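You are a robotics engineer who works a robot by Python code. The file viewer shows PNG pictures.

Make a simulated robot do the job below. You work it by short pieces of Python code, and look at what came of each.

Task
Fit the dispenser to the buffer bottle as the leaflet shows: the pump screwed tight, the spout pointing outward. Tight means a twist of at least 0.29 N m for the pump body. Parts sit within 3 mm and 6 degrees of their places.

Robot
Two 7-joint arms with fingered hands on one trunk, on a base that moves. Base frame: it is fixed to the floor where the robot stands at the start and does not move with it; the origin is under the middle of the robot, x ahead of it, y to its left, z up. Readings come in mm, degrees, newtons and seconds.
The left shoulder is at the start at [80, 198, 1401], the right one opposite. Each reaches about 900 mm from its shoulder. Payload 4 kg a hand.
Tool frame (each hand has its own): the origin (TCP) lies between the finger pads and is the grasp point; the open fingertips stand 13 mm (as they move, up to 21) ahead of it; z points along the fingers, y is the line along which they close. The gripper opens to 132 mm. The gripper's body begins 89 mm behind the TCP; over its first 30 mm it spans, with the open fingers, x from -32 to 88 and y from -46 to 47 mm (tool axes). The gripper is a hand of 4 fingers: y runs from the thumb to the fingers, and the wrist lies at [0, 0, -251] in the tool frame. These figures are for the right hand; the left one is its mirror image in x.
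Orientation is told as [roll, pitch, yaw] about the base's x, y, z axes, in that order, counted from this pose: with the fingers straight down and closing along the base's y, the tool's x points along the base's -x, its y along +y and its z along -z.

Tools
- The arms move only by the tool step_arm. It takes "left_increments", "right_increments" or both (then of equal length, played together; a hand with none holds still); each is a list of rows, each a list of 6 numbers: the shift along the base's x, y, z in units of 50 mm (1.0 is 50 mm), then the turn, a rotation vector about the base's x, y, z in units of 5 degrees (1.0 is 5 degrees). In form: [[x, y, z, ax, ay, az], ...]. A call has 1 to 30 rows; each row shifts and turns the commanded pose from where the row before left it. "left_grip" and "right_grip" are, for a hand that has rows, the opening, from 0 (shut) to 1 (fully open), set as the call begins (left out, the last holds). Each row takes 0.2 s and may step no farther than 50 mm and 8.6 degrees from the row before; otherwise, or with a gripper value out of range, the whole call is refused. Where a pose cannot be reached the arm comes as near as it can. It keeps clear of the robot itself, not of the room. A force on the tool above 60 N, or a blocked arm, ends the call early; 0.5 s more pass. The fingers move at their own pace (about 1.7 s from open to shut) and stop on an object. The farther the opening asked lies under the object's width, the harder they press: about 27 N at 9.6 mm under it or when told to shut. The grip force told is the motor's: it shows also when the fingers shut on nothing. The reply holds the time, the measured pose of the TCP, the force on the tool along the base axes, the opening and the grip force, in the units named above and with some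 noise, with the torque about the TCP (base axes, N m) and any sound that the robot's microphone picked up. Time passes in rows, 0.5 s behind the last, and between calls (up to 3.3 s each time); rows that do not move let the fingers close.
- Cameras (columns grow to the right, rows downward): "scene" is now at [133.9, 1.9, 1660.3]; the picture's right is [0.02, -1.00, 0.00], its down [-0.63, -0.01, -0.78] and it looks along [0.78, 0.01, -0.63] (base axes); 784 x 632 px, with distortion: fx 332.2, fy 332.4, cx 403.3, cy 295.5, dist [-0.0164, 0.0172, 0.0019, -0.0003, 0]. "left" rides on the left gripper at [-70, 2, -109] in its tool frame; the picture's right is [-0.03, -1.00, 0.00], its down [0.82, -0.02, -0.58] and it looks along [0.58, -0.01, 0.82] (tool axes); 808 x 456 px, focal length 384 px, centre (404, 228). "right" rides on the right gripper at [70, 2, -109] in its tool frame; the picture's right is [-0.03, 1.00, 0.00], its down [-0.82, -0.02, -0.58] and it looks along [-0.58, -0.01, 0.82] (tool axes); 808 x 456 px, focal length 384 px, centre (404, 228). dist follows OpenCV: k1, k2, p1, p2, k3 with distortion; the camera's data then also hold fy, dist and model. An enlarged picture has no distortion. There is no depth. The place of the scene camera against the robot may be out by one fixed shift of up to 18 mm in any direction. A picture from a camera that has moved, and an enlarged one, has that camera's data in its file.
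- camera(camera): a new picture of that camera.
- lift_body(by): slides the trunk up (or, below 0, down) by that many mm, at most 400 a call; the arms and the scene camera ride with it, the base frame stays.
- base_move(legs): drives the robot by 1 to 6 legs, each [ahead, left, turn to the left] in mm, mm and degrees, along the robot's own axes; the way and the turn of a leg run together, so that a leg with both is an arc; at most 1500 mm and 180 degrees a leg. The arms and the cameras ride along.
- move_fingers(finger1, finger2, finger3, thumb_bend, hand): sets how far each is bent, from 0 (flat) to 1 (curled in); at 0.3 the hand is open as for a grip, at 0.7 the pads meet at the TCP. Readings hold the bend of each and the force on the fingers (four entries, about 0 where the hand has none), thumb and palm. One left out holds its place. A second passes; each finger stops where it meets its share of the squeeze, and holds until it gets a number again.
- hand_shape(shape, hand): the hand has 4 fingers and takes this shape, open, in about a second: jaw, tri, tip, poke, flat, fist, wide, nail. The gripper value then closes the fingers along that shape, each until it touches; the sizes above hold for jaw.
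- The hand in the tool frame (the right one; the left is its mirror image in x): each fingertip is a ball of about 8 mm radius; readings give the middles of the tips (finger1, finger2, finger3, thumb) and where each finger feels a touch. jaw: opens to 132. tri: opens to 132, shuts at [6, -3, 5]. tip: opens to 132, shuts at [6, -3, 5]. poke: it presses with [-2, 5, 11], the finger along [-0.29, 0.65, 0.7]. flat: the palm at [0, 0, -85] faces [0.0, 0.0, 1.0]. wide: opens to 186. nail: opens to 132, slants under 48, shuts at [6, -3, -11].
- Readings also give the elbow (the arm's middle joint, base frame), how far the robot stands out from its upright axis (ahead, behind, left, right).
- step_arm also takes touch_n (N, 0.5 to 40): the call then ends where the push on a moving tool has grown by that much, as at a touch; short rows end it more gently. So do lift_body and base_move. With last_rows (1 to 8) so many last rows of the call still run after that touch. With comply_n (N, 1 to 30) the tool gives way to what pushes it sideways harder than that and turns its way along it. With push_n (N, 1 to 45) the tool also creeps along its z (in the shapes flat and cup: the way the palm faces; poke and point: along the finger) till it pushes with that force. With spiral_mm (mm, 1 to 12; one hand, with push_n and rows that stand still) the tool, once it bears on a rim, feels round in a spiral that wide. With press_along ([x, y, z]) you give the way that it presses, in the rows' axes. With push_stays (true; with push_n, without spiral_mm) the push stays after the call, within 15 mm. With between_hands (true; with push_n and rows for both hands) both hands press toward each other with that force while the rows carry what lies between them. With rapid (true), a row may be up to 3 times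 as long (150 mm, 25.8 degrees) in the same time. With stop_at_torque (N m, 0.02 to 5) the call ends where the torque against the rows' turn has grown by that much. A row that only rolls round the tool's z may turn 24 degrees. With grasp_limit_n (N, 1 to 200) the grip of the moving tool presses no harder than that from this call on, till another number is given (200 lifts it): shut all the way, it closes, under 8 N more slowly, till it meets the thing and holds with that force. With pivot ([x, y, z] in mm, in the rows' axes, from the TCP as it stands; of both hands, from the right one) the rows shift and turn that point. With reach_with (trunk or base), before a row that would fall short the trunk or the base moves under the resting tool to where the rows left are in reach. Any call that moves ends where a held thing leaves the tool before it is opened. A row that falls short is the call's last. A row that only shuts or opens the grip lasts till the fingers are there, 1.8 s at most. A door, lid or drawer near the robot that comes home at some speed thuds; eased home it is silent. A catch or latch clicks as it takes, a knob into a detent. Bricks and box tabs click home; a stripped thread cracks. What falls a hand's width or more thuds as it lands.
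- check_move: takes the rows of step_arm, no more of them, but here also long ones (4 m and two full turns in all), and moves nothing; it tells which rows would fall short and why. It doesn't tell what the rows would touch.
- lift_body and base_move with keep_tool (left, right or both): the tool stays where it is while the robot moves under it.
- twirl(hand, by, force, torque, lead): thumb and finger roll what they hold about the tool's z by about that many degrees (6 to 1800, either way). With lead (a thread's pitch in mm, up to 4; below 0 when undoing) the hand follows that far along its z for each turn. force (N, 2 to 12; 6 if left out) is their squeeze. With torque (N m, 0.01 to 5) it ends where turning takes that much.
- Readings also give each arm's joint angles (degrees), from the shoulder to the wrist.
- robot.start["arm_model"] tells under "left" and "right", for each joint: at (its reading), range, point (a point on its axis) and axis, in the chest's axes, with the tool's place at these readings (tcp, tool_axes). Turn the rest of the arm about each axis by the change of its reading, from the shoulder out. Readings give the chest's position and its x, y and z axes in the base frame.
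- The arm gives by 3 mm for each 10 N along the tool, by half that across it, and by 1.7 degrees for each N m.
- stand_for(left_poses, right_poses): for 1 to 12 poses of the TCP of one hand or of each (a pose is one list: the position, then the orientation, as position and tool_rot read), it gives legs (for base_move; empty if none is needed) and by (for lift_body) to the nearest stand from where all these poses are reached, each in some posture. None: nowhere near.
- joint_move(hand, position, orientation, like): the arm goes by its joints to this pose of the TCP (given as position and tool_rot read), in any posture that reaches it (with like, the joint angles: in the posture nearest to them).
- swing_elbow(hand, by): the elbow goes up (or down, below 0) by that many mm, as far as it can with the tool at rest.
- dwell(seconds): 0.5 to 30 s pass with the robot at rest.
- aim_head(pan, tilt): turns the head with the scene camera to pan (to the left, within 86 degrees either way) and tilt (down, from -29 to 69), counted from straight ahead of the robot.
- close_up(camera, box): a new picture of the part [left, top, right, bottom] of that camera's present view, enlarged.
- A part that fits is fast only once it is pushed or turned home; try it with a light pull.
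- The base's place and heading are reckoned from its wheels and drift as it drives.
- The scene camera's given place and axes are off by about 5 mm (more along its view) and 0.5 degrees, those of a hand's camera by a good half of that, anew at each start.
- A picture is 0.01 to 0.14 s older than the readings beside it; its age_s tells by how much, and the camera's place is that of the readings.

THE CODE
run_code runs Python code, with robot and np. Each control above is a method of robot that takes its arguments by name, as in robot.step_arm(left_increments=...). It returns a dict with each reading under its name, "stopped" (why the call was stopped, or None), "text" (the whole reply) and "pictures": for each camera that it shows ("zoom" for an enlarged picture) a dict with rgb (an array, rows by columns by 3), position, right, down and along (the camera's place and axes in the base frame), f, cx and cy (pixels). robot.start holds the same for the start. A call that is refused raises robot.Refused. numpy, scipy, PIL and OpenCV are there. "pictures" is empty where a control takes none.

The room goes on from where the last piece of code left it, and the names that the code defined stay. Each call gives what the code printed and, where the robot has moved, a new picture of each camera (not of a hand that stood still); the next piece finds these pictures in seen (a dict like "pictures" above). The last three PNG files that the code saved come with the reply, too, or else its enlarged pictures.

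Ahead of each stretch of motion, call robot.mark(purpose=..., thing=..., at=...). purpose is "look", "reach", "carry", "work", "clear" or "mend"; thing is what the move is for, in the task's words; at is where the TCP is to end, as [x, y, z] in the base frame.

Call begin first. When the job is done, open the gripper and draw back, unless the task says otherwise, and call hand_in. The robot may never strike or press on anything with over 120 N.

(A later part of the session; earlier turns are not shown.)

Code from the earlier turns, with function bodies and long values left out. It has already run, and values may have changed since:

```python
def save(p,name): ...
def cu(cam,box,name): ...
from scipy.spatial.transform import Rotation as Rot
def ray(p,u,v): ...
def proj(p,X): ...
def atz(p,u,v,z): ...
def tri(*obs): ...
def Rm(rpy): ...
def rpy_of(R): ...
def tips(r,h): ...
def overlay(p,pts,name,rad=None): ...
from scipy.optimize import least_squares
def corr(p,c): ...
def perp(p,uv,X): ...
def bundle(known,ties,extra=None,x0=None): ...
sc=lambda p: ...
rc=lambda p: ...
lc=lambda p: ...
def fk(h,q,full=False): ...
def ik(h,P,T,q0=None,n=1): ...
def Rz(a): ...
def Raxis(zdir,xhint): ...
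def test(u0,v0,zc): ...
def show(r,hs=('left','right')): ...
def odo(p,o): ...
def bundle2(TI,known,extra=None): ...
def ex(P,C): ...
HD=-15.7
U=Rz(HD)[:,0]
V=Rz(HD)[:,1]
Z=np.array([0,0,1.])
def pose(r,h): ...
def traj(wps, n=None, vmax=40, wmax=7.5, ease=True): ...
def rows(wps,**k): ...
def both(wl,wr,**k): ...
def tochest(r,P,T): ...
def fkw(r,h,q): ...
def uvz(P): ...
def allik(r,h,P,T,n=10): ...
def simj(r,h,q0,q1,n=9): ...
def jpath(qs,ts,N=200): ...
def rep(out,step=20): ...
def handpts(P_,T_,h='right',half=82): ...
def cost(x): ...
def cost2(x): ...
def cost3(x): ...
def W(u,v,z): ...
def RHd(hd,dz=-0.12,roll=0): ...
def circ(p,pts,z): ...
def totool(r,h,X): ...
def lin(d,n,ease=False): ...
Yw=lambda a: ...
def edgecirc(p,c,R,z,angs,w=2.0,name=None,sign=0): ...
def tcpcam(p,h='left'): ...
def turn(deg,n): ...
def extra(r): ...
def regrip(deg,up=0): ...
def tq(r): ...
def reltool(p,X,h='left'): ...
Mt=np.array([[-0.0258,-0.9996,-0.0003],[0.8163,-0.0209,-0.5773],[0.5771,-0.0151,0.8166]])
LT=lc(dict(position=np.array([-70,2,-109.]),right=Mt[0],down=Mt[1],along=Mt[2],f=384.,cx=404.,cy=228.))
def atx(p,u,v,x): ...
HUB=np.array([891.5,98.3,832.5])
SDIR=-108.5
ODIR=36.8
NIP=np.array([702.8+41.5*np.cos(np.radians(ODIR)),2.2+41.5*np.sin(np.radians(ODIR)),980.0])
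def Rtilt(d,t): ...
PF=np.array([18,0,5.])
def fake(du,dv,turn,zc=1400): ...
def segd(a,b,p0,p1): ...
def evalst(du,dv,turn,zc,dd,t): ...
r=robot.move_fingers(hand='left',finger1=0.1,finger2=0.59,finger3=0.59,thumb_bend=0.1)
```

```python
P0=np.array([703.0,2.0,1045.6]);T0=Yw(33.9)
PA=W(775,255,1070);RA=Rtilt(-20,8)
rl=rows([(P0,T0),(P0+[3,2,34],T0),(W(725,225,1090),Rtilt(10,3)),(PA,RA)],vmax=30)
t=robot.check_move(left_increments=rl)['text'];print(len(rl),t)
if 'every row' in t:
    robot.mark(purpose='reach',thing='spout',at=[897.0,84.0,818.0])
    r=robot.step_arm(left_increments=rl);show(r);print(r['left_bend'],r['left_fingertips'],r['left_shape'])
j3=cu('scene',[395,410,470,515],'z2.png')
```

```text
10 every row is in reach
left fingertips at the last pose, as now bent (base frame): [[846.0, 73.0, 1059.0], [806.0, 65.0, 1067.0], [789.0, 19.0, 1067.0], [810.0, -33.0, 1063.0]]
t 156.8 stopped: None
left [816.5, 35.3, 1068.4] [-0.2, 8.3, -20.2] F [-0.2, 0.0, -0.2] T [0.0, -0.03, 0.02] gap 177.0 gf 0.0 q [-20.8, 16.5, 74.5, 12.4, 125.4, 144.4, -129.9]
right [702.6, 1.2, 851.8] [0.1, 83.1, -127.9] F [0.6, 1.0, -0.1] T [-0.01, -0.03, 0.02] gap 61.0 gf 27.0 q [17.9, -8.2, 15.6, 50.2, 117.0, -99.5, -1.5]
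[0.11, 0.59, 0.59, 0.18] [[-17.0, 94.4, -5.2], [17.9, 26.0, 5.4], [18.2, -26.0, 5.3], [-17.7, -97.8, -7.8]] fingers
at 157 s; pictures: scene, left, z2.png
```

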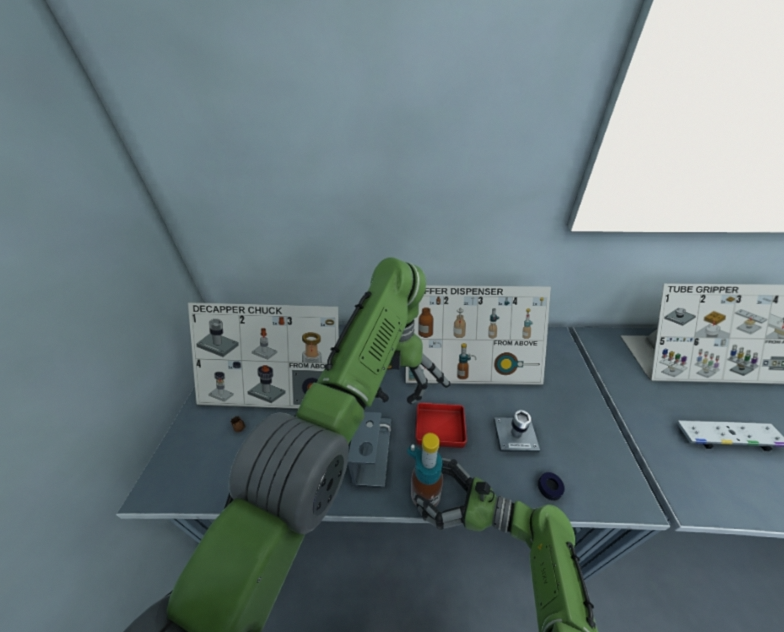

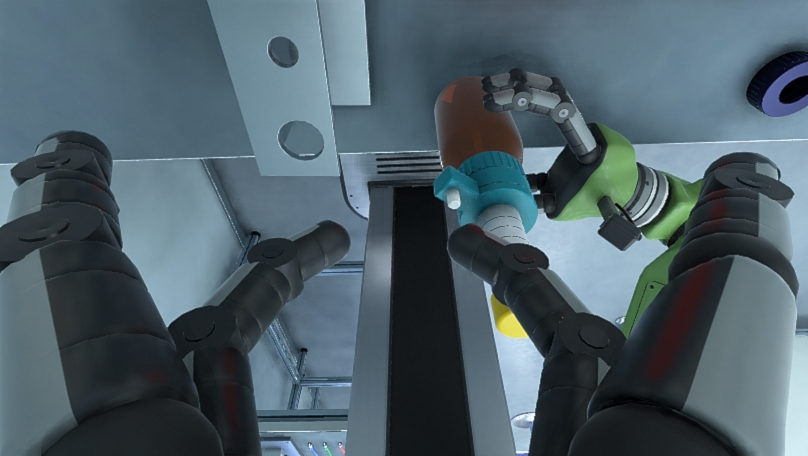

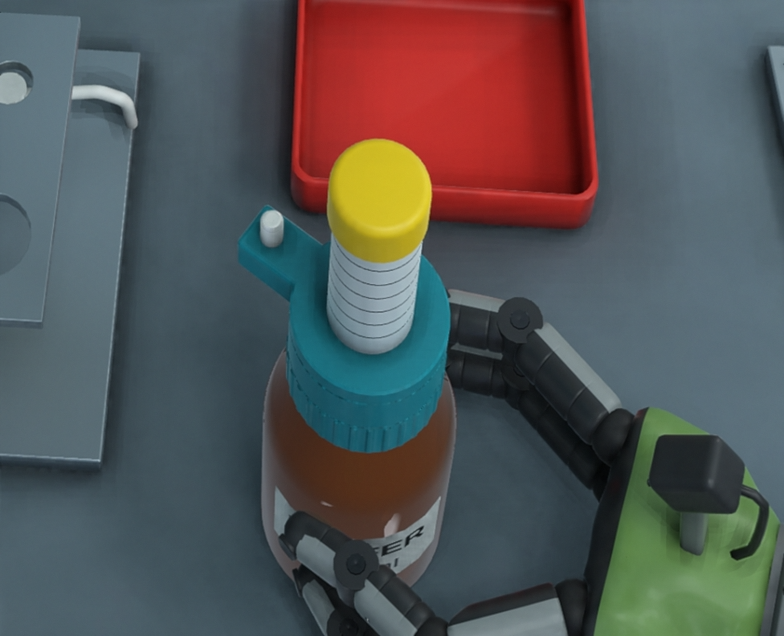

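```python
S14=seen['scene'];L14=seen['left'];rd14=r
k0=cu('scene',[345,405,400,492],'z1.png')
r=robot.base_move(legs=[[61,13,-16.5]],keep_tool='both');print(r['text'])
k1=cu('scene',[270,400,400,540],'z2.png')
```

```text
clock: 159.2
left_position: [816.6, 35.2, 1068.2]
left_tool_rot: [-0.2, 8.3, -19.9]
left_contact_force: [0.0, 0.8, -0.3]
left_ft_torque: [0.0, 0.03, 0.02]
left_finger_gap: 177.2
left_gripper_force: 0.1
left_shape: fingers
left_bend: [0.1, 0.59, 0.59, 0.17]
left_finger forces: [0.1, 0.0, 0.0, 0.0, 0.0, 0.0]
left_fingertips: [[-17.0, 94.4, -5.2], [17.9, 26.0, 5.4], [18.2, -26.0, 5.3], [-17.7, -97.8, -7.8]]
left_joint angles: [-9.5, -15.7, 96.5, 28.4, 113.2, 159.3, -139.8]
left_elbow: [615.3, 212.2, 1249.8]
right_position: [702.7, 1.6, 852.0]
right_tool_rot: [-1.8, 82.9, -129.8]
right_contact_force: [0.4, 0.7, 0.5]
right_ft_torque: [-0.02, -0.04, -0.03]
right_finger_gap: 61.0
right_gripper_force: 26.8
right_shape: jaw
right_bend: [0.52, 0.52, 0.52, 0.51]
right_finger forces: [25.3, 25.1, 25.2, 0.0, 25.2, 0.1]
right_fingertips: [[18.0, 38.0, 5.0], [-17.2, 38.0, 5.5], [-17.8, -39.3, 4.3], [17.0, -38.5, 5.1]]
right_touch: [[18.3, 32.9, 4.4], [-17.8, 34.4, 5.2], [-17.1, -34.0, 4.8], [18.2, -34.5, 4.9]]
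right_joint angles: [2.8, -9.3, 15.7, 51.2, 117.0, -97.5, -1.9]
right_elbow: [342.3, -69.5, 1078.4]
trunk travel left (down, up): [-815.0, 25.0]
robot x, y, heading: [350.2, 160.2, -29.2]
stands out: [579.0, 275.0, 276.0, 275.0]
chest position: [351.8, 157.1, 1406.1]
chest axes: [[0.8718, -0.4899, -0.0022], [0.4899, 0.8718, -0.0003], [0.002, -0.0008, 1.0]]
head pan, tilt: [0.9, 39.0]
stops so far: 2
cut short: leg 1
at 159 s; pictures: scene, z1.png, z2.png
```

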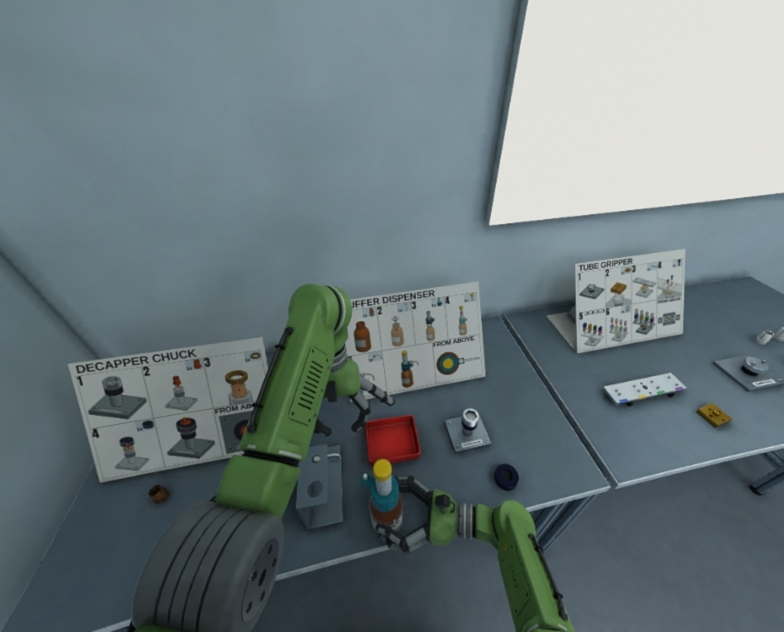

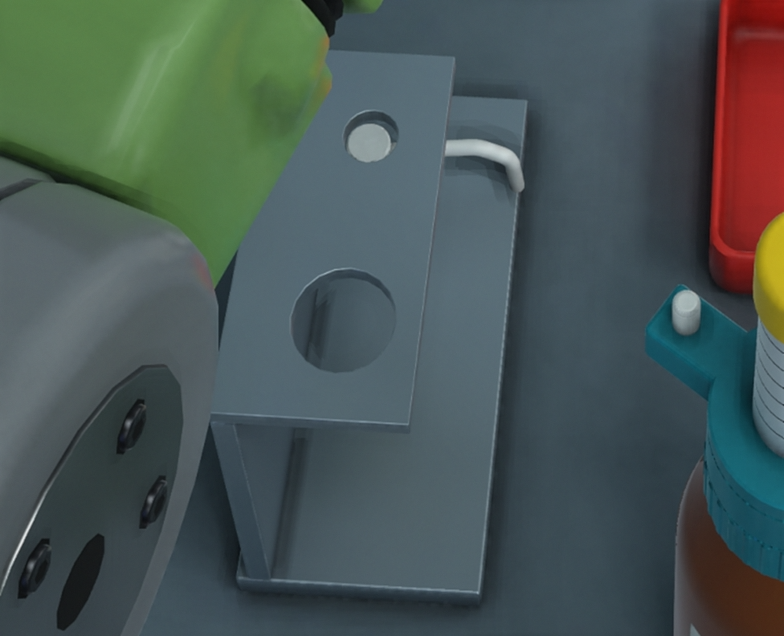

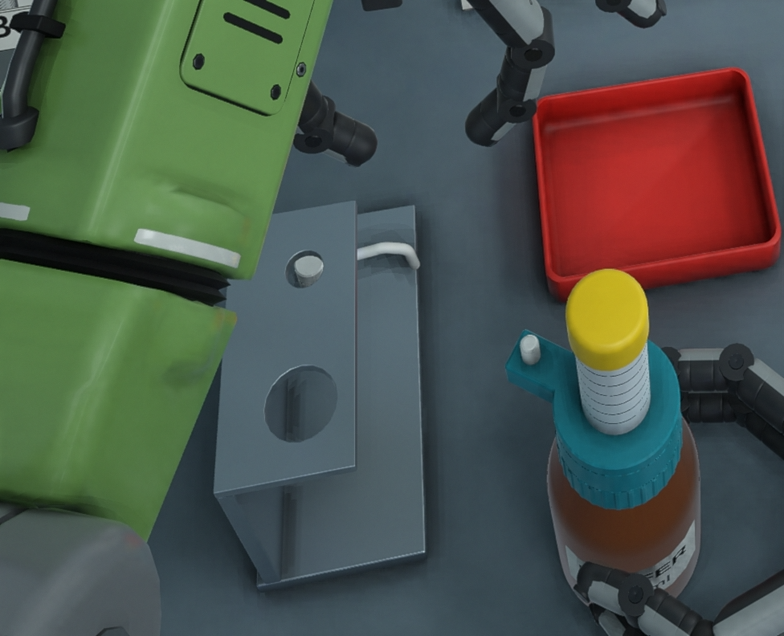

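```python
rd15=r;S15=seen['scene']
D=[]
for nm,z,uv0,uv1 in [('s_fr',927,(454,58),(356,202)),('s_nr',927,(410,423),(355,466)),('b_fr',808,(527,100),(414,206)),('b_nr',808,(480,592),(426,552)),('hub',832.5,(369,142),(309,267)),('tip',809,(517,186),(415,263))]:
    a_,b_=atz(sc(k0),*uv0,z),atz(sc(k1),*uv1,z);D.append(b_-a_);print(nm,a_,b_,b_-a_)
print('nip',atz(sc(k0),686,300,980),atz(sc(k1),529,342,980))
DR=np.mean(D,0);print(DR)
HUB2=HUB+DR
for dd,t in ((34,30),(37,30),(37,28)):
    Rp=Rtilt(SDIR+dd,t);Pk=np.array([HUB2[0],HUB2[1],824])-Rp@PF;Ppre=Pk-Rp[:,2]*55+Z*5
    wl=[pose(r,'left'),(Pk-Rp[:,2]*130+Z*25,Rtilt(SDIR+dd+8,t-4)),(Ppre,Rp),(Pk,Rp)]
    e,q=ik('left',*tochest(r,Pk,Rp),q0=[-10,25,30,25,110,125,-150]);pts=fkw(r,'left',q)[2]
    print(dd,t,round(e,1),q.round(),np.linalg.norm(pts[5]-pts[1]).round(),robot.check_move(left_increments=rows(wl,vmax=30))['text'])
```

```text
s_fr [860.58  70.87 927.  ] [860.53  74.25 927.  ] [-0.05  3.38  0.  ]
s_nr [747.96 108.83 927.  ] [748.29 112.78 927.  ] [0.32 3.95 0.  ]
b_fr [908.33  36.94 808.  ] [908.11  41.18 808.  ] [-0.22  4.24  0.  ]
b_nr [743.18  92.98 808.  ] [743.22  96.37 808.  ] [0.04 3.39 0.  ]
hub [893.15  99.31 832.5 ] [890.55 104.36 832.5 ] [-2.6   5.05  0.  ]
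tip [875.14  48.82 809.  ] [876.73  52.14 809.  ] [1.59 3.32 0.  ]
nip [736.75  28.53 980.  ] [737.06  31.62 980.  ]
[-0.15  3.89  0.  ]
34 30 0.0 [  -9.   44.    1.   21.  127.  111. -159.] 643.0 every row is in reach
left fingertips at the last pose, as now bent (base frame): [[990.0, 92.0, 815.0], [915.0, 109.0, 825.0], [865.0, 95.0, 825.0], [805.0, 39.0, 818.0]]
37 30 0.0 [  -8.   52.   -7.   19.  129.  108. -154.] 647.0 every row is in reach
left fingertips at the last pose, as now bent (base frame): [[990.0, 97.0, 815.0], [914.0, 110.0, 825.0], [865.0, 93.0, 825.0], [809.0, 35.0, 818.0]]
37 28 0.0 [  -8.   40.    5.   24.  127.  113. -159.] 639.0 every row is in reach
left fingertips at the last pose, as now bent (base frame): [[991.0, 97.0, 817.0], [914.0, 110.0, 825.0], [865.0, 93.0, 825.0], [809.0, 35.0, 819.0]]
at 159 s; pictures: scene
```

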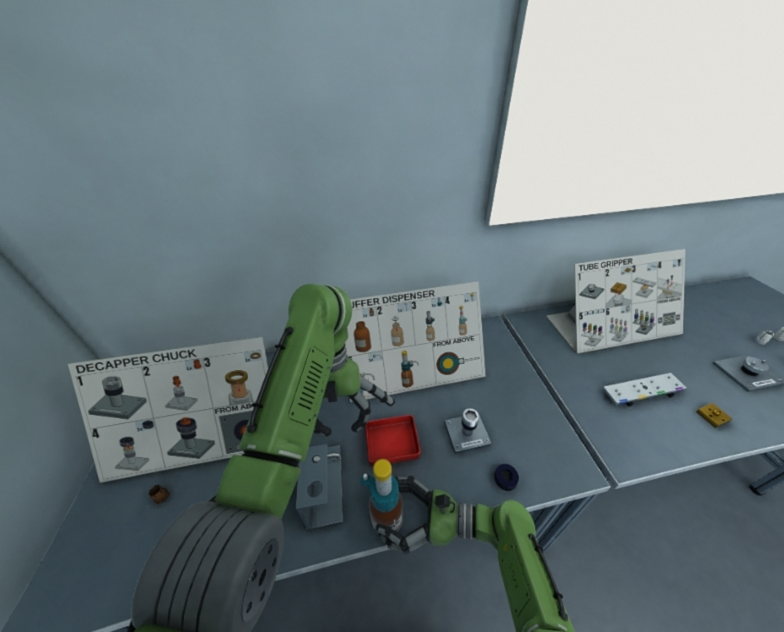

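```python
def handspheres(yp=26):
    L=[]
    def chain(pts,rad):
        for a_,b_ in zip(pts[:-1],pts[1:]):
            for t in np.linspace(0,1,6): L.append([*(np.array(a_)*(1-t)+np.array(b_)*t),rad])
    for s_ in (1,-1):
        L.append([18,s_*yp,5,9]);chain([(18,s_*(yp+5),-2),(18,s_*(yp+14),-13),(18,s_*(yp+24),-44),(18,s_*33,-88)],12)
        L.append([-18,s_*96,-6,9]);chain([(-18,s_*91,-14),(-18,s_*84,-27),(-18,s_*70,-52),(-18,s_*33,-88)],12)
    for x in(-20,0,20):
        for y in(-35,-18,0,18,35):
            for z in(-100,-115,-130,-150): L.append([x,y,z,14])
    chain([(-40,0,-130),(-72,0,-112),(-82,0,-128)],14);chain([(0,0,-160),(0,0,-260)],42)
    return np.array(L)
A1=np.array([0.946,-0.326,0]);A2=np.array([0.326,0.946,0])
def boxd(X,o,ax,lo,hi):
    Y=(X-o)@np.array(ax).T;return np.linalg.norm(np.maximum(np.maximum(np.array(lo)-Y,Y-np.array(hi)),0),axis=1)
def clear(P_,T_,yp=26,dr=np.zeros(3)):
    H=handspheres(yp);X=P_+H[:,:3]@T_.T-dr;o=np.array([891.5,98.3,0]);ax=[A1,A2,Z]
    d={'shelf':boxd(X,o,ax,[-141,-37.5,922],[-19.5,24,928]),'wall':boxd(X,o,ax,[-141,17,800],[-19.5,24,928]),'plate':boxd(X,o,ax,[-142,-54,800],[35,26,808.6]),
       'table':X[:,2]-801,'tray':boxd(X,np.zeros(3),[U,V,Z],[785,80,800],[895,213,831]),
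       'barrel':np.hypot(np.maximum(np.linalg.norm(X[:,:2]-[703,2.3],axis=1)-16,0),np.maximum(X[:,2]-1050,0)),
       'body':np.hypot(np.maximum(np.linalg.norm(X[:,:2]-[703,2.3],axis=1)-27,0),np.maximum(X[:,2]-969,0)),
       'block':boxd(X,np.array([703,2.3,0]),Rz(ODIR).T,[20,-9,950],[52,9,967])}
    return {k:round(float((v-H[:,3]).min())) for k,v in d.items()}
HUB2=HUB+[0,2,0];dd,t=36,29
Rp=Rtilt(SDIR+dd,t);Pk=np.array([HUB2[0],HUB2[1],824])-Rp@PF;Ppre=Pk-Rp[:,2]*50+Z*3
wl=[pose(r,'left'),(Pk-Rp[:,2]*150+Z*15,Rtilt(SDIR+dd+8,t-4)),(Ppre,Rp)]
rl,pp,rrr=traj(wl,vmax=28)
for P_,T_ in zip(list(pp)+[Pk,Pk+Z*15],list(rrr.as_matrix())+[Rp,Rp]): print(P_.round(),clear(P_,T_,dr=np.array([0,2,0])))
```

```text
[ 817.   35. 1068.] {'shelf': 131, 'wall': 134, 'plate': 248, 'table': 256, 'tray': 228, 'barrel': 63, 'body': 106, 'block': 98}
[ 831.   30. 1062.] {'shelf': 125, 'wall': 129, 'plate': 243, 'table': 250, 'tray': 221, 'barrel': 74, 'body': 109, 'block': 100}
[ 855.   23. 1050.] {'shelf': 114, 'wall': 126, 'plate': 232, 'table': 239, 'tray': 209, 'barrel': 93, 'body': 116, 'block': 104}
[ 877.   19. 1036.] {'shelf': 103, 'wall': 121, 'plate': 219, 'table': 225, 'tray': 195, 'barrel': 110, 'body': 124, 'block': 110}
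[ 894.   16. 1021.] {'shelf': 95, 'wall': 113, 'plate': 204, 'table': 208, 'tray': 178, 'barrel': 126, 'body': 129, 'block': 116}
[ 907.   14. 1004.] {'shelf': 89, 'wall': 107, 'plate': 188, 'table': 191, 'tray': 161, 'barrel': 132, 'body': 124, 'block': 120}
[916.  14. 986.] {'shelf': 76, 'wall': 102, 'plate': 172, 'table': 173, 'tray': 143, 'barrel': 129, 'body': 118, 'block': 118}
[919.  14. 967.] {'shelf': 63, 'wall': 98, 'plate': 154, 'table': 155, 'tray': 125, 'barrel': 121, 'body': 110, 'block': 108}
[919.  17. 947.] {'shelf': 50, 'wall': 90, 'plate': 134, 'table': 134, 'tray': 104, 'barrel': 117, 'body': 106, 'block': 102}
[917.  26. 924.] {'shelf': 36, 'wall': 80, 'plate': 110, 'table': 111, 'tray': 81, 'barrel': 111, 'body': 100, 'block': 96}
[914.  40. 899.] {'shelf': 24, 'wall': 65, 'plate': 85, 'table': 85, 'tray': 55, 'barrel': 102, 'body': 91, 'block': 94}
[908.  53. 877.] {'shelf': 20, 'wall': 51, 'plate': 64, 'table': 64, 'tray': 36, 'barrel': 95, 'body': 84, 'block': 96}
[904.  60. 866.] {'shelf': 19, 'wall': 45, 'plate': 53, 'table': 53, 'tray': 28, 'barrel': 91, 'body': 80, 'block': 98}
[897.  83. 820.] {'shelf': 17, 'wall': 23, 'plate': 6, 'table': 6, 'tray': 26, 'barrel': 88, 'body': 77, 'block': 113}
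[897.  83. 835.] {'shelf': 12, 'wall': 23, 'plate': 21, 'table': 21, 'tray': 28, 'barrel': 88, 'body': 77, 'block': 109}
at 159 s; pictures: none, as the robot has not moved
```

```python
t_=robot.check_move(left_increments=rl)['text'];print(t_)
if 'every row' in t_:
    r=robot.step_arm(left_increments=rl);show(r);print(Ppre,rpy_of(Rp),r['left_fingertips'],r['chest position'])
    m1=cu('left',[290,100,520,280],'z1.png');m2=cu('scene',[290,425,400,535],'z2.png');print(tcpcam(m1))
```

```text
every row is in reach
left fingertips at the last pose, as now bent (base frame): [[998.0, 70.0, 863.0], [922.0, 85.0, 871.0], [873.0, 69.0, 871.0], [815.0, 11.0, 865.0]]
t 162.1 stopped: None
left [901.9, 61.0, 867.8] [-0.2, 28.7, -72.5] F [0.2, -0.4, -0.6] T [0.02, 0.0, 0.02] gap 177.2 gf 0.0 q [-9.9, 36.8, 21.6, 15.1, 123.2, 121.0, -163.5]
right [702.2, 1.2, 852.0] [-2.0, 83.0, -130.0] F [-1.1, 0.4, -0.1] T [-0.02, -0.03, 0.02] gap 61.0 gf 27.3 q [2.8, -11.6, 20.3, 49.0, 117.0, -97.6, -1.9]
[904.25  59.86 866.38] [  0.   29.  -72.5] [[-17.0, 94.4, -5.2], [17.9, 26.0, 5.4], [18.2, -26.0, 5.3], [-17.7, -97.8, -7.8]] [352.1, 156.5, 1401.3]
[900.47  62.72 867.63]
at 162 s; pictures: scene, left, z1.png, z2.png
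```

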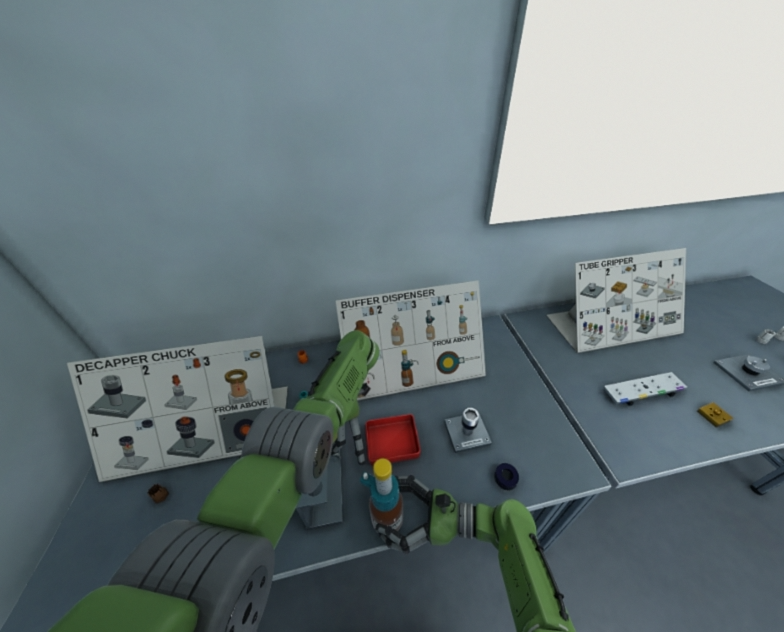

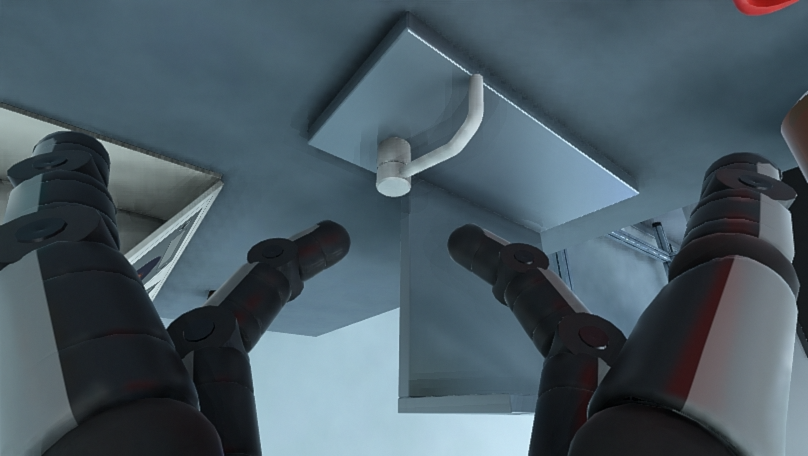

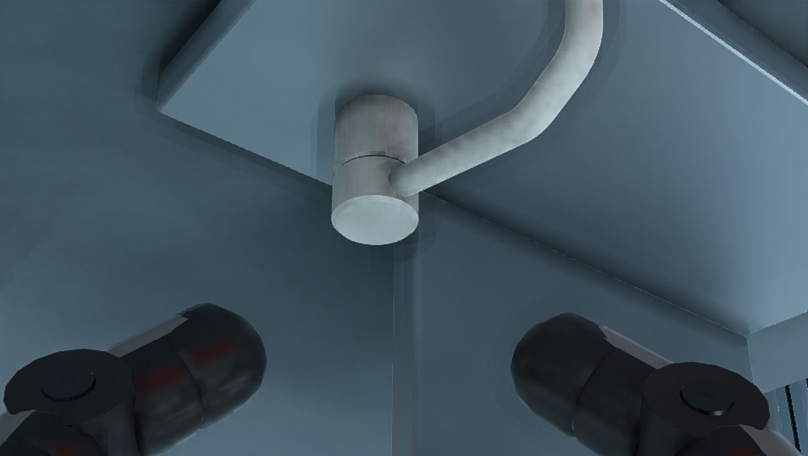

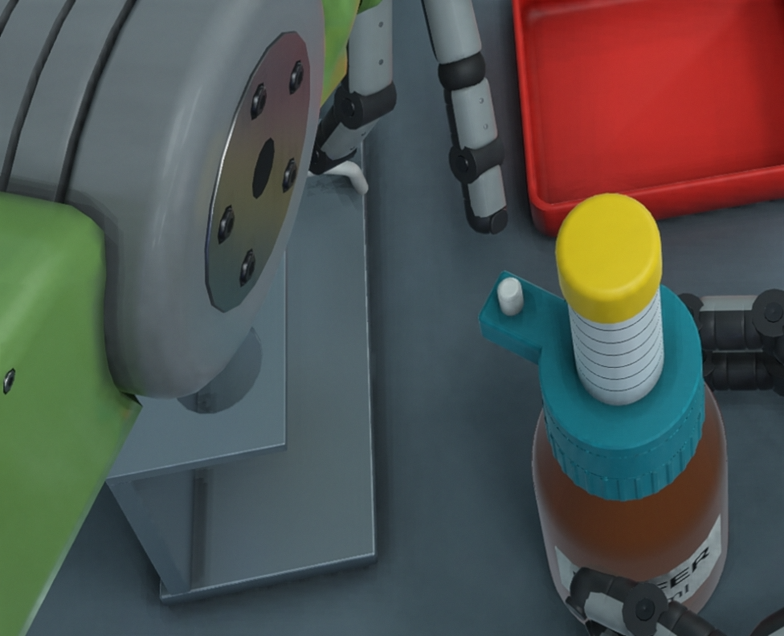

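```python
rd16=r;L16=seen['left']
m3=cu('left',[370,5,520,105],'z1.png');m4=cu('left',[560,150,680,260],'z2.png');m5=cu('left',[365,370,465,435],'z3.png')
```

```text
at 162 s; pictures: z1.png, z2.png, z3.png
```

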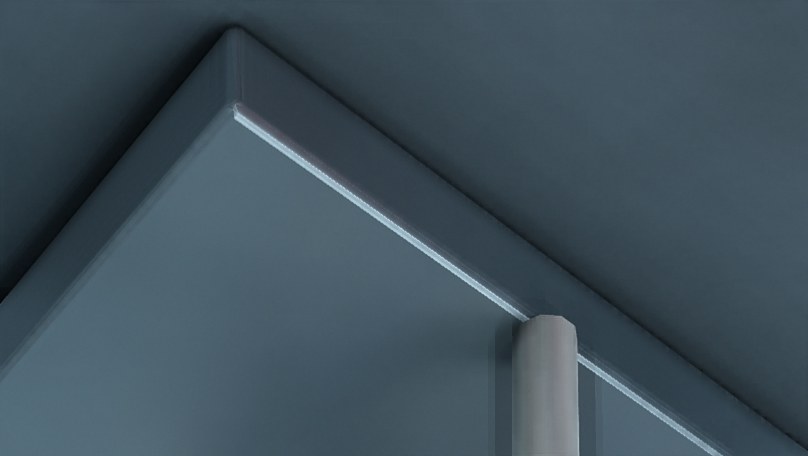

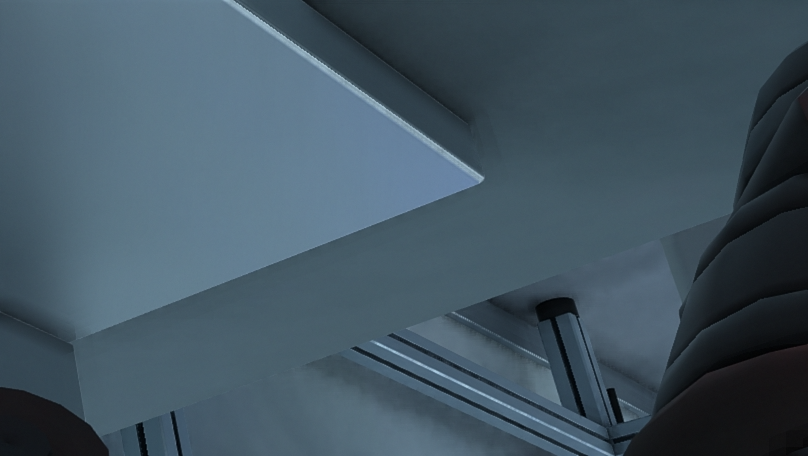

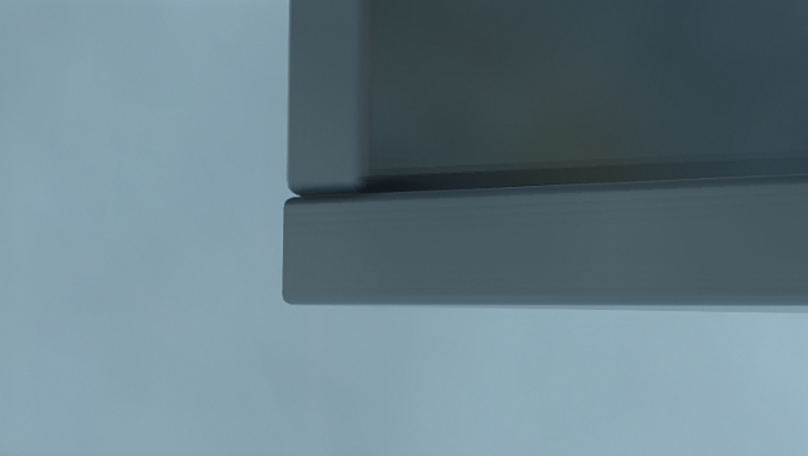

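```python
obs=[(m3,(235,112),(906.7,36.4,808.4)),(m1,(160,110),(931.8,110.7,808.4)),(m4,(484,180),(743.3,92.8,808.4)),(m1,(375,220),(891.5,98.3,832.5)),(m5,(282,304),(878.8,126.7,927.5)),(m3,(545,327),(874.6,47.7,808.6))]
def f(x): return np.concatenate([perp(lc(p),uv,Rz(x[3])@(np.array(X)-HUB)+HUB+x[:3]) for p,uv,X in obs])
s=least_squares(f,np.zeros(4));print(s.x,np.linalg.norm(s.fun.reshape(-1,3),axis=1))
H3=HUB+s.x[:3]
o,d=ray(lc(m1),375,220);H3=o+d*((H3-o)@d);print('hub top',H3,reltool(m1,H3),'dia',circ(lc(m1),[(331,219),(419,219),(375,245),(375,195)],H3[2]-0.5))
Pc=tcpcam(m1);want=np.array([H3[0],H3[1],H3[2]-8.7])-Rp@PF;print('step',want-Pc,Rp.T@(want-Pc))
print('pinch tips seen', [LT['position']+ray(LT,u,v)[1]*145.0 for u,v in [(290+ (207-34)/3.51*0+ (213-86)/2.533*1+0*1,100+360/2.533)]])
print(proj(lc(m1),Pc+Rp@[18,26,5.4]),proj(lc(m1),Pc+Rp@[18,-26,5.4]))
```

```text
[-0.83  3.04  0.4   0.55] [0.48 0.46 0.43 0.37 0.5  0.42]
hub top [891.03 101.43 832.87] [18.14  2.78 49.56] dia (array([890.66, 102.55]), np.float64(8.38), np.float64(0.25))
step [ -3.98  21.38 -47.81] [-4.3   2.64 52.29]
pinch tips seen [array([18.37, 21.54,  6.7 ])]
[208.39 363.38] [564.18 371.61]
at 162 s; pictures: none, as the robot has not moved
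```

```python
st=want-Pc
r=robot.step_arm(left_increments=lin(Rp@[-4.3,2.6,20],4)+lin(Rp@[0,0,32.3],7,True),touch_n=3);show(r,['left']);print(r['left_finger forces'],r['chest position'])
n1=cu('left',[300,170,500,300],'z1.png');print(tcpcam(n1),want)
```

```text
t 165.3 stopped: None
left [899.3, 81.6, 819.7] [-0.1, 28.8, -72.4] F [1.0, -0.6, 0.7] T [-0.01, 0.03, 0.02] gap 177.2 gf 0.0 q [-8.3, 42.4, 6.9, 17.3, 128.4, 110.5, -157.3]
[0.0, 0.0, 0.0, 0.0, 0.1, 0.0] [352.3, 156.3, 1401.3]
[897.82  82.35 820.56] [896.49  84.1  819.81]
at 165 s; pictures: scene, left, z1.png
```

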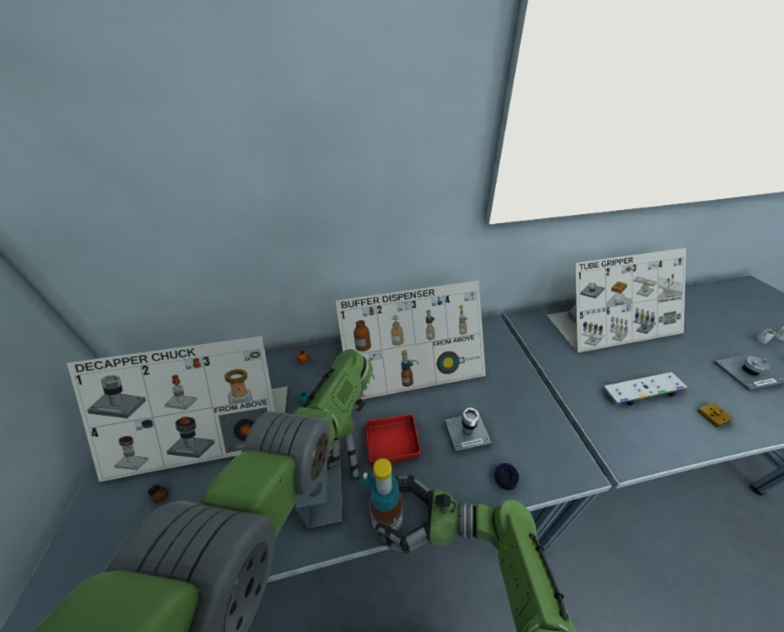

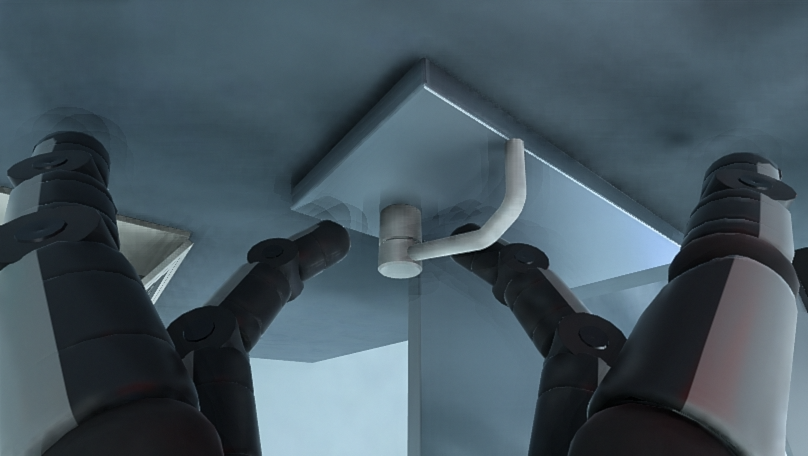

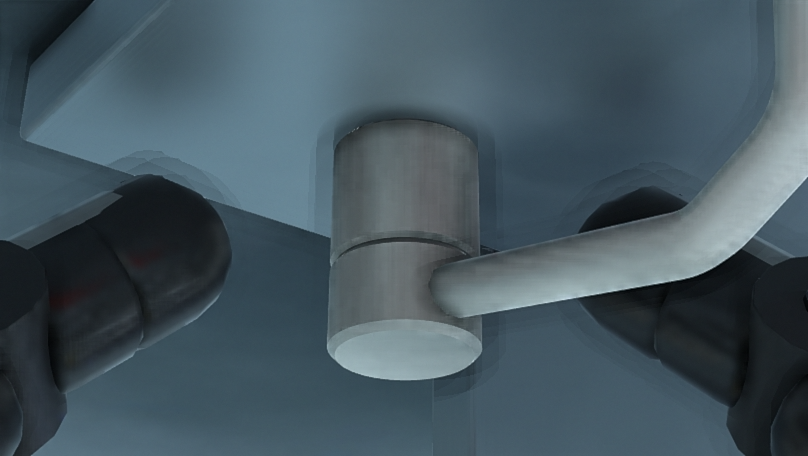

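```python
rd17=r;L17=seen['left']
n2=cu('left',[400,50,560,170],'z2.png')
obs=[(L17,(425,87),(906.7,36.4,808.4)),(n1,(22,137),(931.8,110.7,808.4)),(n1,(404,350),(891.5,98.3,832.5)),(L17,(515,141),(874.6,47.7,808.6))]
def f(x): return np.concatenate([perp(lc(p),uv,Rz(0.5)@(np.array(X)-HUB)+HUB+x[:3]) for p,uv,X in obs])
s=least_squares(f,np.zeros(3));print(s.x,np.linalg.norm(s.fun.reshape(-1,3),axis=1))
H4=HUB+s.x;o,d=ray(lc(n1),404,350);H4=o+d*((H4-o)@d);Pc=tcpcam(n1);T_=pose(r,'left')[1]
pin=Pc+T_@[18,0,5.35];print('hub top',H4,'pinch',pin,'diff',H4-pin,'tool',T_.T@((H4-pin)*[1,1,0]))
print('two views',tri((lc(m1),375,220),(lc(n1),404,350)))
print(proj(lc(n1),Pc+T_@[18,26,5.4]),proj(lc(n1),Pc+T_@[18,-26,5.4]))
```

```text
[-0.27  1.1   2.15] [0.84 0.4  0.49 0.46]
hub top [891.59  99.39 834.31] pinch [892.26  99.84 824.55] diff [-0.68 -0.45  9.76] tool [-0.2  -0.78 -0.11]
two views (array([891.7,  99. , 834.5]), [0.0, 0.0])
[151.18 256.99] [643.73 268.57]
at 165 s; pictures: z2.png
```

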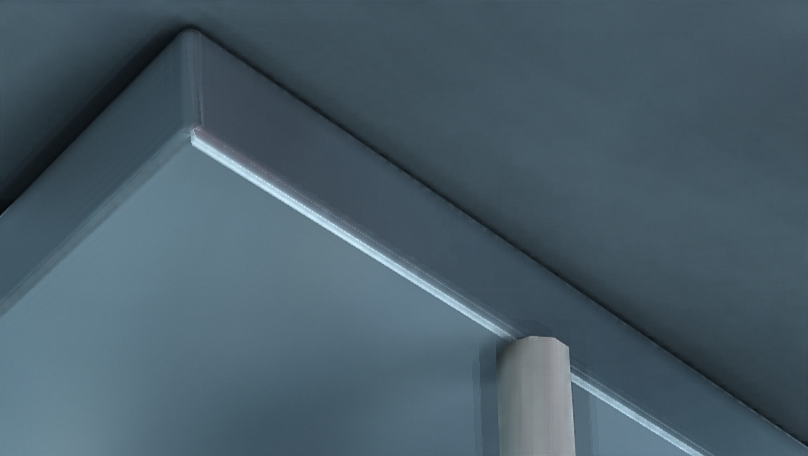

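```python
r=robot.move_fingers(hand='left',finger2=0.71,finger3=0.71);show(r,['left']);print(r['left_bend'],r['left_finger forces'],r['left_fingertips'],r.get('left_touch'))
o1=cu('left',[330,120,560,300],'z1.png')
```

```text
t 166.5 stopped: None
left [899.4, 81.4, 819.9] [-0.1, 28.8, -72.4] F [0.0, -0.1, 0.4] T [0.03, -0.03, 0.01] gap 177.3 gf 4.1 q [-8.4, 42.5, 6.9, 17.3, 128.4, 110.6, -157.3]
[0.1, 0.66, 0.66, 0.19] [0.0, 3.5, 3.5, 0.0, 0.0, 0.0] [[-17.0, 94.4, -5.2], [17.4, 12.8, 6.3], [18.3, -13.2, 7.4], [-17.1, -98.0, -9.0]] [None, [18.8, 6.4, 6.4], [17.7, -7.8, 5.7], None]
at 166 s; pictures: scene, z1.png
```

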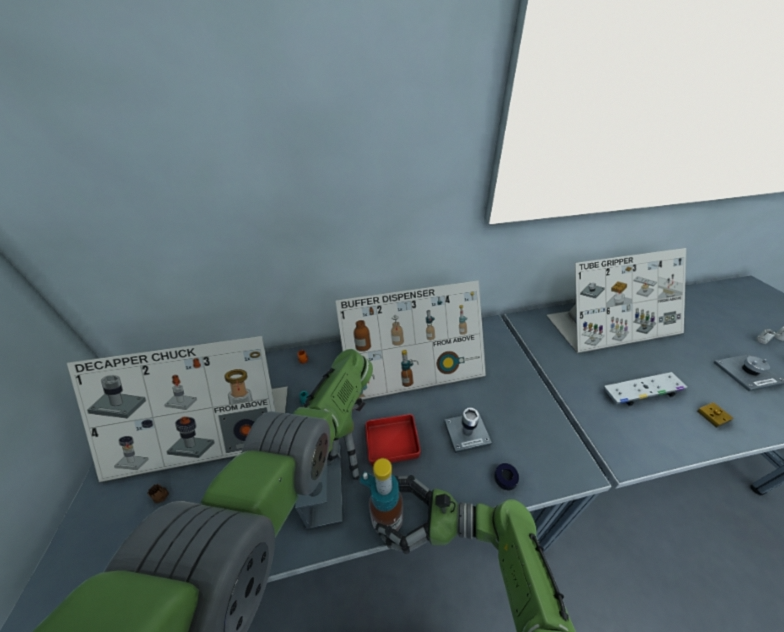

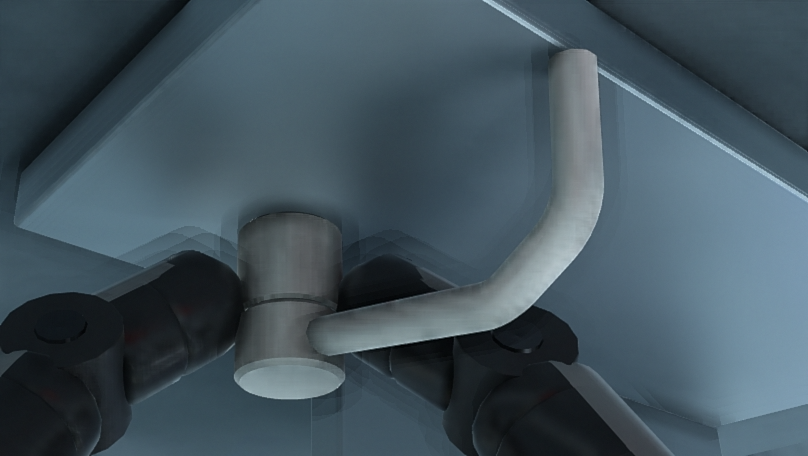

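```python
robot.mark(purpose='carry',thing='spout',at=[743.0,47.0,976.0])
r=robot.step_arm(left_increments=[[0]*6]*2+lin([0,0,14],4),grasp_limit_n=40);show(r,['left']);print(r['left_shape'],r['left_bend'],r['left_finger forces'],r['left_fingertips'],r.get('left_touch'));extra(r)
o2=cu('left',[330,120,560,300],'z1.png')
```

```text
t 168.2 stopped: None
left [899.3, 80.8, 833.2] [-0.1, 28.7, -72.3] F [-0.3, 0.4, 0.7] T [0.04, -0.01, -0.02] gap 176.6 gf 3.9 q [-8.4, 36.5, 15.9, 17.7, 125.8, 115.4, -160.8]
fingers [0.1, 0.66, 0.66, 0.15] [0.1, 3.7, 3.9, 0.0, 0.0, 0.0] [[-17.0, 94.4, -5.2], [17.4, 12.8, 6.3], [18.3, -13.2, 7.4], [-18.5, -96.3, -6.9]] [None, [19.6, 8.2, 6.3], [17.7, -7.8, 6.4], None]
["left joints allow a turn about the tool's z of: [10.0, -330.0]", 'stops so far: 2']
at 168 s; pictures: scene, left, z1.png
```

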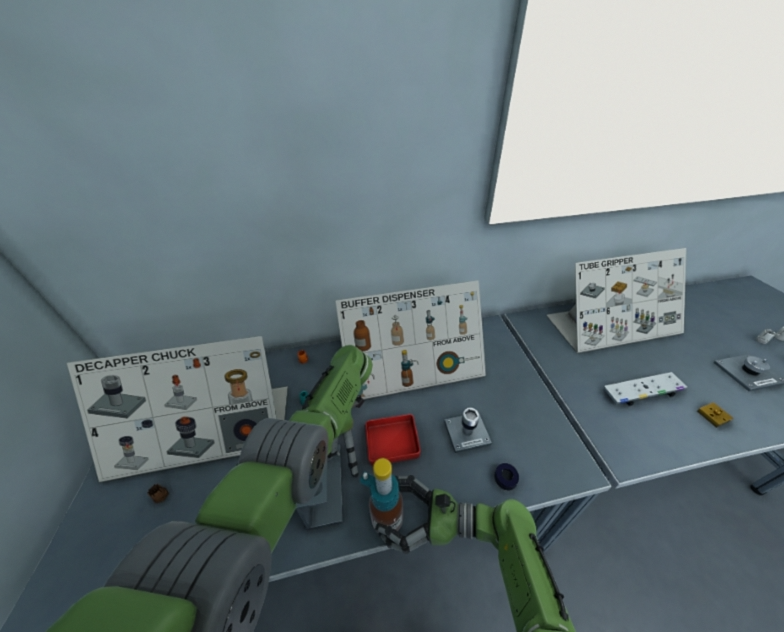

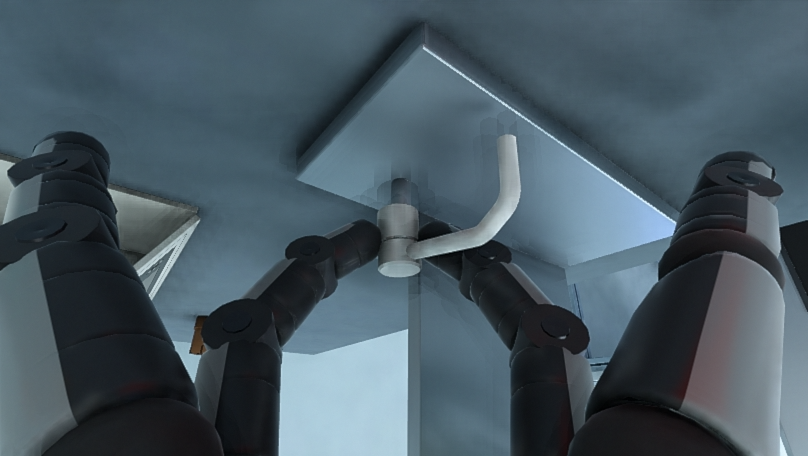

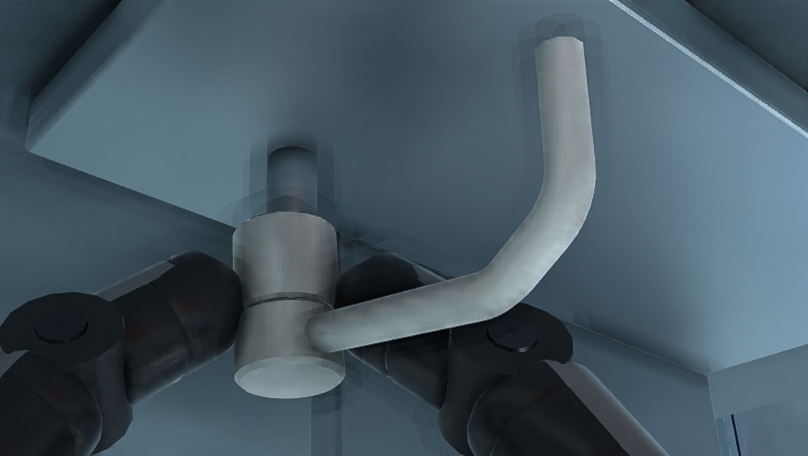

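```python
r=robot.move_fingers(hand='left',finger2=0.78,finger3=0.78);show(r,['left']);print(r['left_bend'],r['left_finger forces'],r['left_fingertips'],r.get('left_touch'))
o3=cu('left',[330,120,560,300],'z1.png')
```

```text
t 169.1 stopped: None
left [899.6, 81.3, 833.4] [-0.1, 28.7, -72.3] F [-0.1, -0.4, -0.3] T [0.01, -0.02, -0.03] gap 176.6 gf 8.1 q [-8.3, 36.5, 16.0, 17.6, 125.8, 115.4, -160.9]
[0.1, 0.67, 0.66, 0.15] [0.0, 7.8, 7.8, 0.1, 0.0, 0.0] [[-17.0, 94.4, -5.2], [18.0, 11.4, 6.0], [18.3, -13.2, 7.4], [-18.5, -96.3, -6.9]] [None, [20.0, 6.8, 5.3], [18.2, -9.2, 6.4], None]
at 169 s; pictures: scene, z1.png
```

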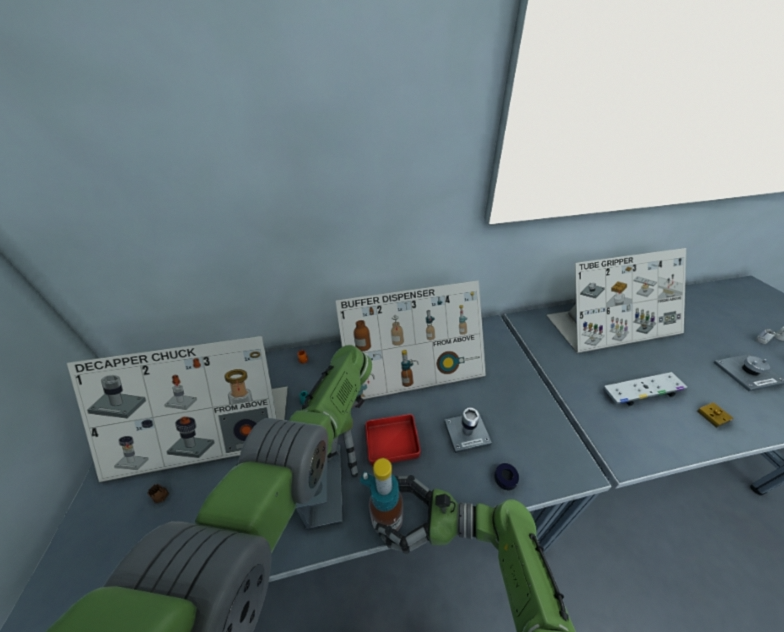

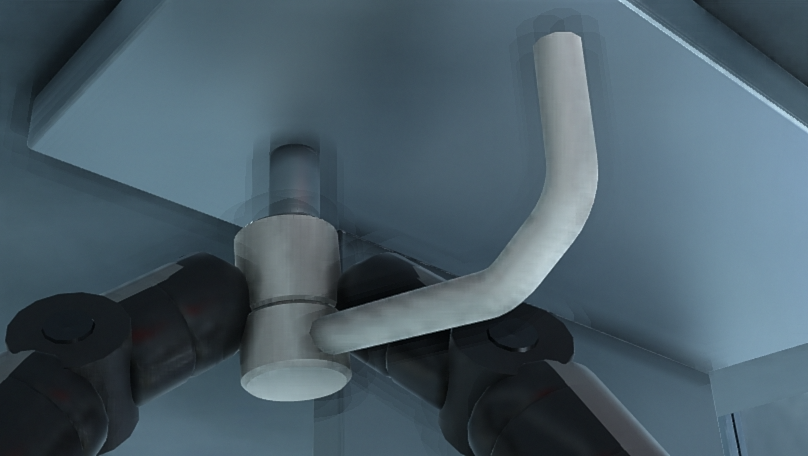

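```python
def tcam(p):  # this picture as seen from the tool frame
    return lc(dict(position=np.array([-70,2,-109.]),right=Mt[0],down=Mt[1],along=Mt[2],f=p['f'],cx=p['cx'],cy=p['cy']))
Tg=Rm([-0.1,28.8,-72.4]);up0=Tg.T@Z;sd0=Tg.T@np.array([np.cos(np.radians(-108.0)),np.sin(np.radians(-108.0)),0]);nn=np.cross(up0,sd0)
top0=Tg.T@(H4-tcpcam(n1));o,d=ray(tcam(o1),289.5,378);top0=o+d*((top0-o)@d);print('top',top0)
def onplane(uv):
    o,d=ray(tcam(o1),*uv);return o+d*((top0-o)@nn)/(d@nn)
fr=-(Tg.T@np.array([0,0,0])) 
camdir=tcam(o1)['position']-top0;camdir-=up0*(camdir@up0);camdir/=np.linalg.norm(camdir)
def onfront(uv):
    o,d=ray(tcam(o1),*uv);c=top0+8*camdir;return o+d*((c-o)@camdir)/(d@camdir)
M0={'top':top0,'tip':onplane((573,55)),'b1':onplane((487,306)),'b2':onplane((578,199)),'bot':onfront((290,212)),'gr':onfront((289,298))}
for k,v in M0.items(): print(k,((v-top0)@np.array([sd0,nn,up0]).T).round(1))
pc0=top0-up0*10
def fitsp(p,uvs):
    def f(x):
        Rr_=Rot.from_rotvec(np.radians(x[3:])).as_matrix()
        return np.concatenate([perp(tcam(p),uvs[k],Rr_@(M0[k]-pc0)+pc0+x[:3])/0.2 for k in uvs]+[x[:3]/0.6,x[3:]/6])
    s=least_squares(f,np.zeros(6));Rr_=Rot.from_rotvec(np.radians(s.x[3:])).as_matrix();print('fit',s.x.round(2),round(s.cost,1))
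    return Rr_,pc0+s.x[:3]
Rs,pc=fitsp(o3,{'top':(296,380),'tip':(557,38),'b1':(492,293.5),'b2':(571,180),'bot':(286,215),'gr':(290,301)})
up1,sd1=Rs@up0,Rs@sd0;print('hub axis in base',Tg@up1,'dir',np.degrees(np.arctan2(*(Tg@sd1)[1::-1])),Tg@sd1,pc)
```

```text
top [22.39 -0.86 -3.21]
top [0. 0. 0.]
tip [ 53.1  -0.  -23.6]
b1 [37.5 -0.   2. ]
b2 [51.2  0.  -5.6]
bot [  6.2   5.  -22.4]
gr [ 6.3  4.9 -8.8]
fit [ 0.35 -0.33 -0.16 -2.69  0.51 -3.02] 2.3
hub axis in base [-0.06 -0.03  1.  ] dir -106.58488416924092 [-0.29 -0.96 -0.05] [17.92 -1.17  5.39]
at 169 s; pictures: none, as the robot has not moved
```

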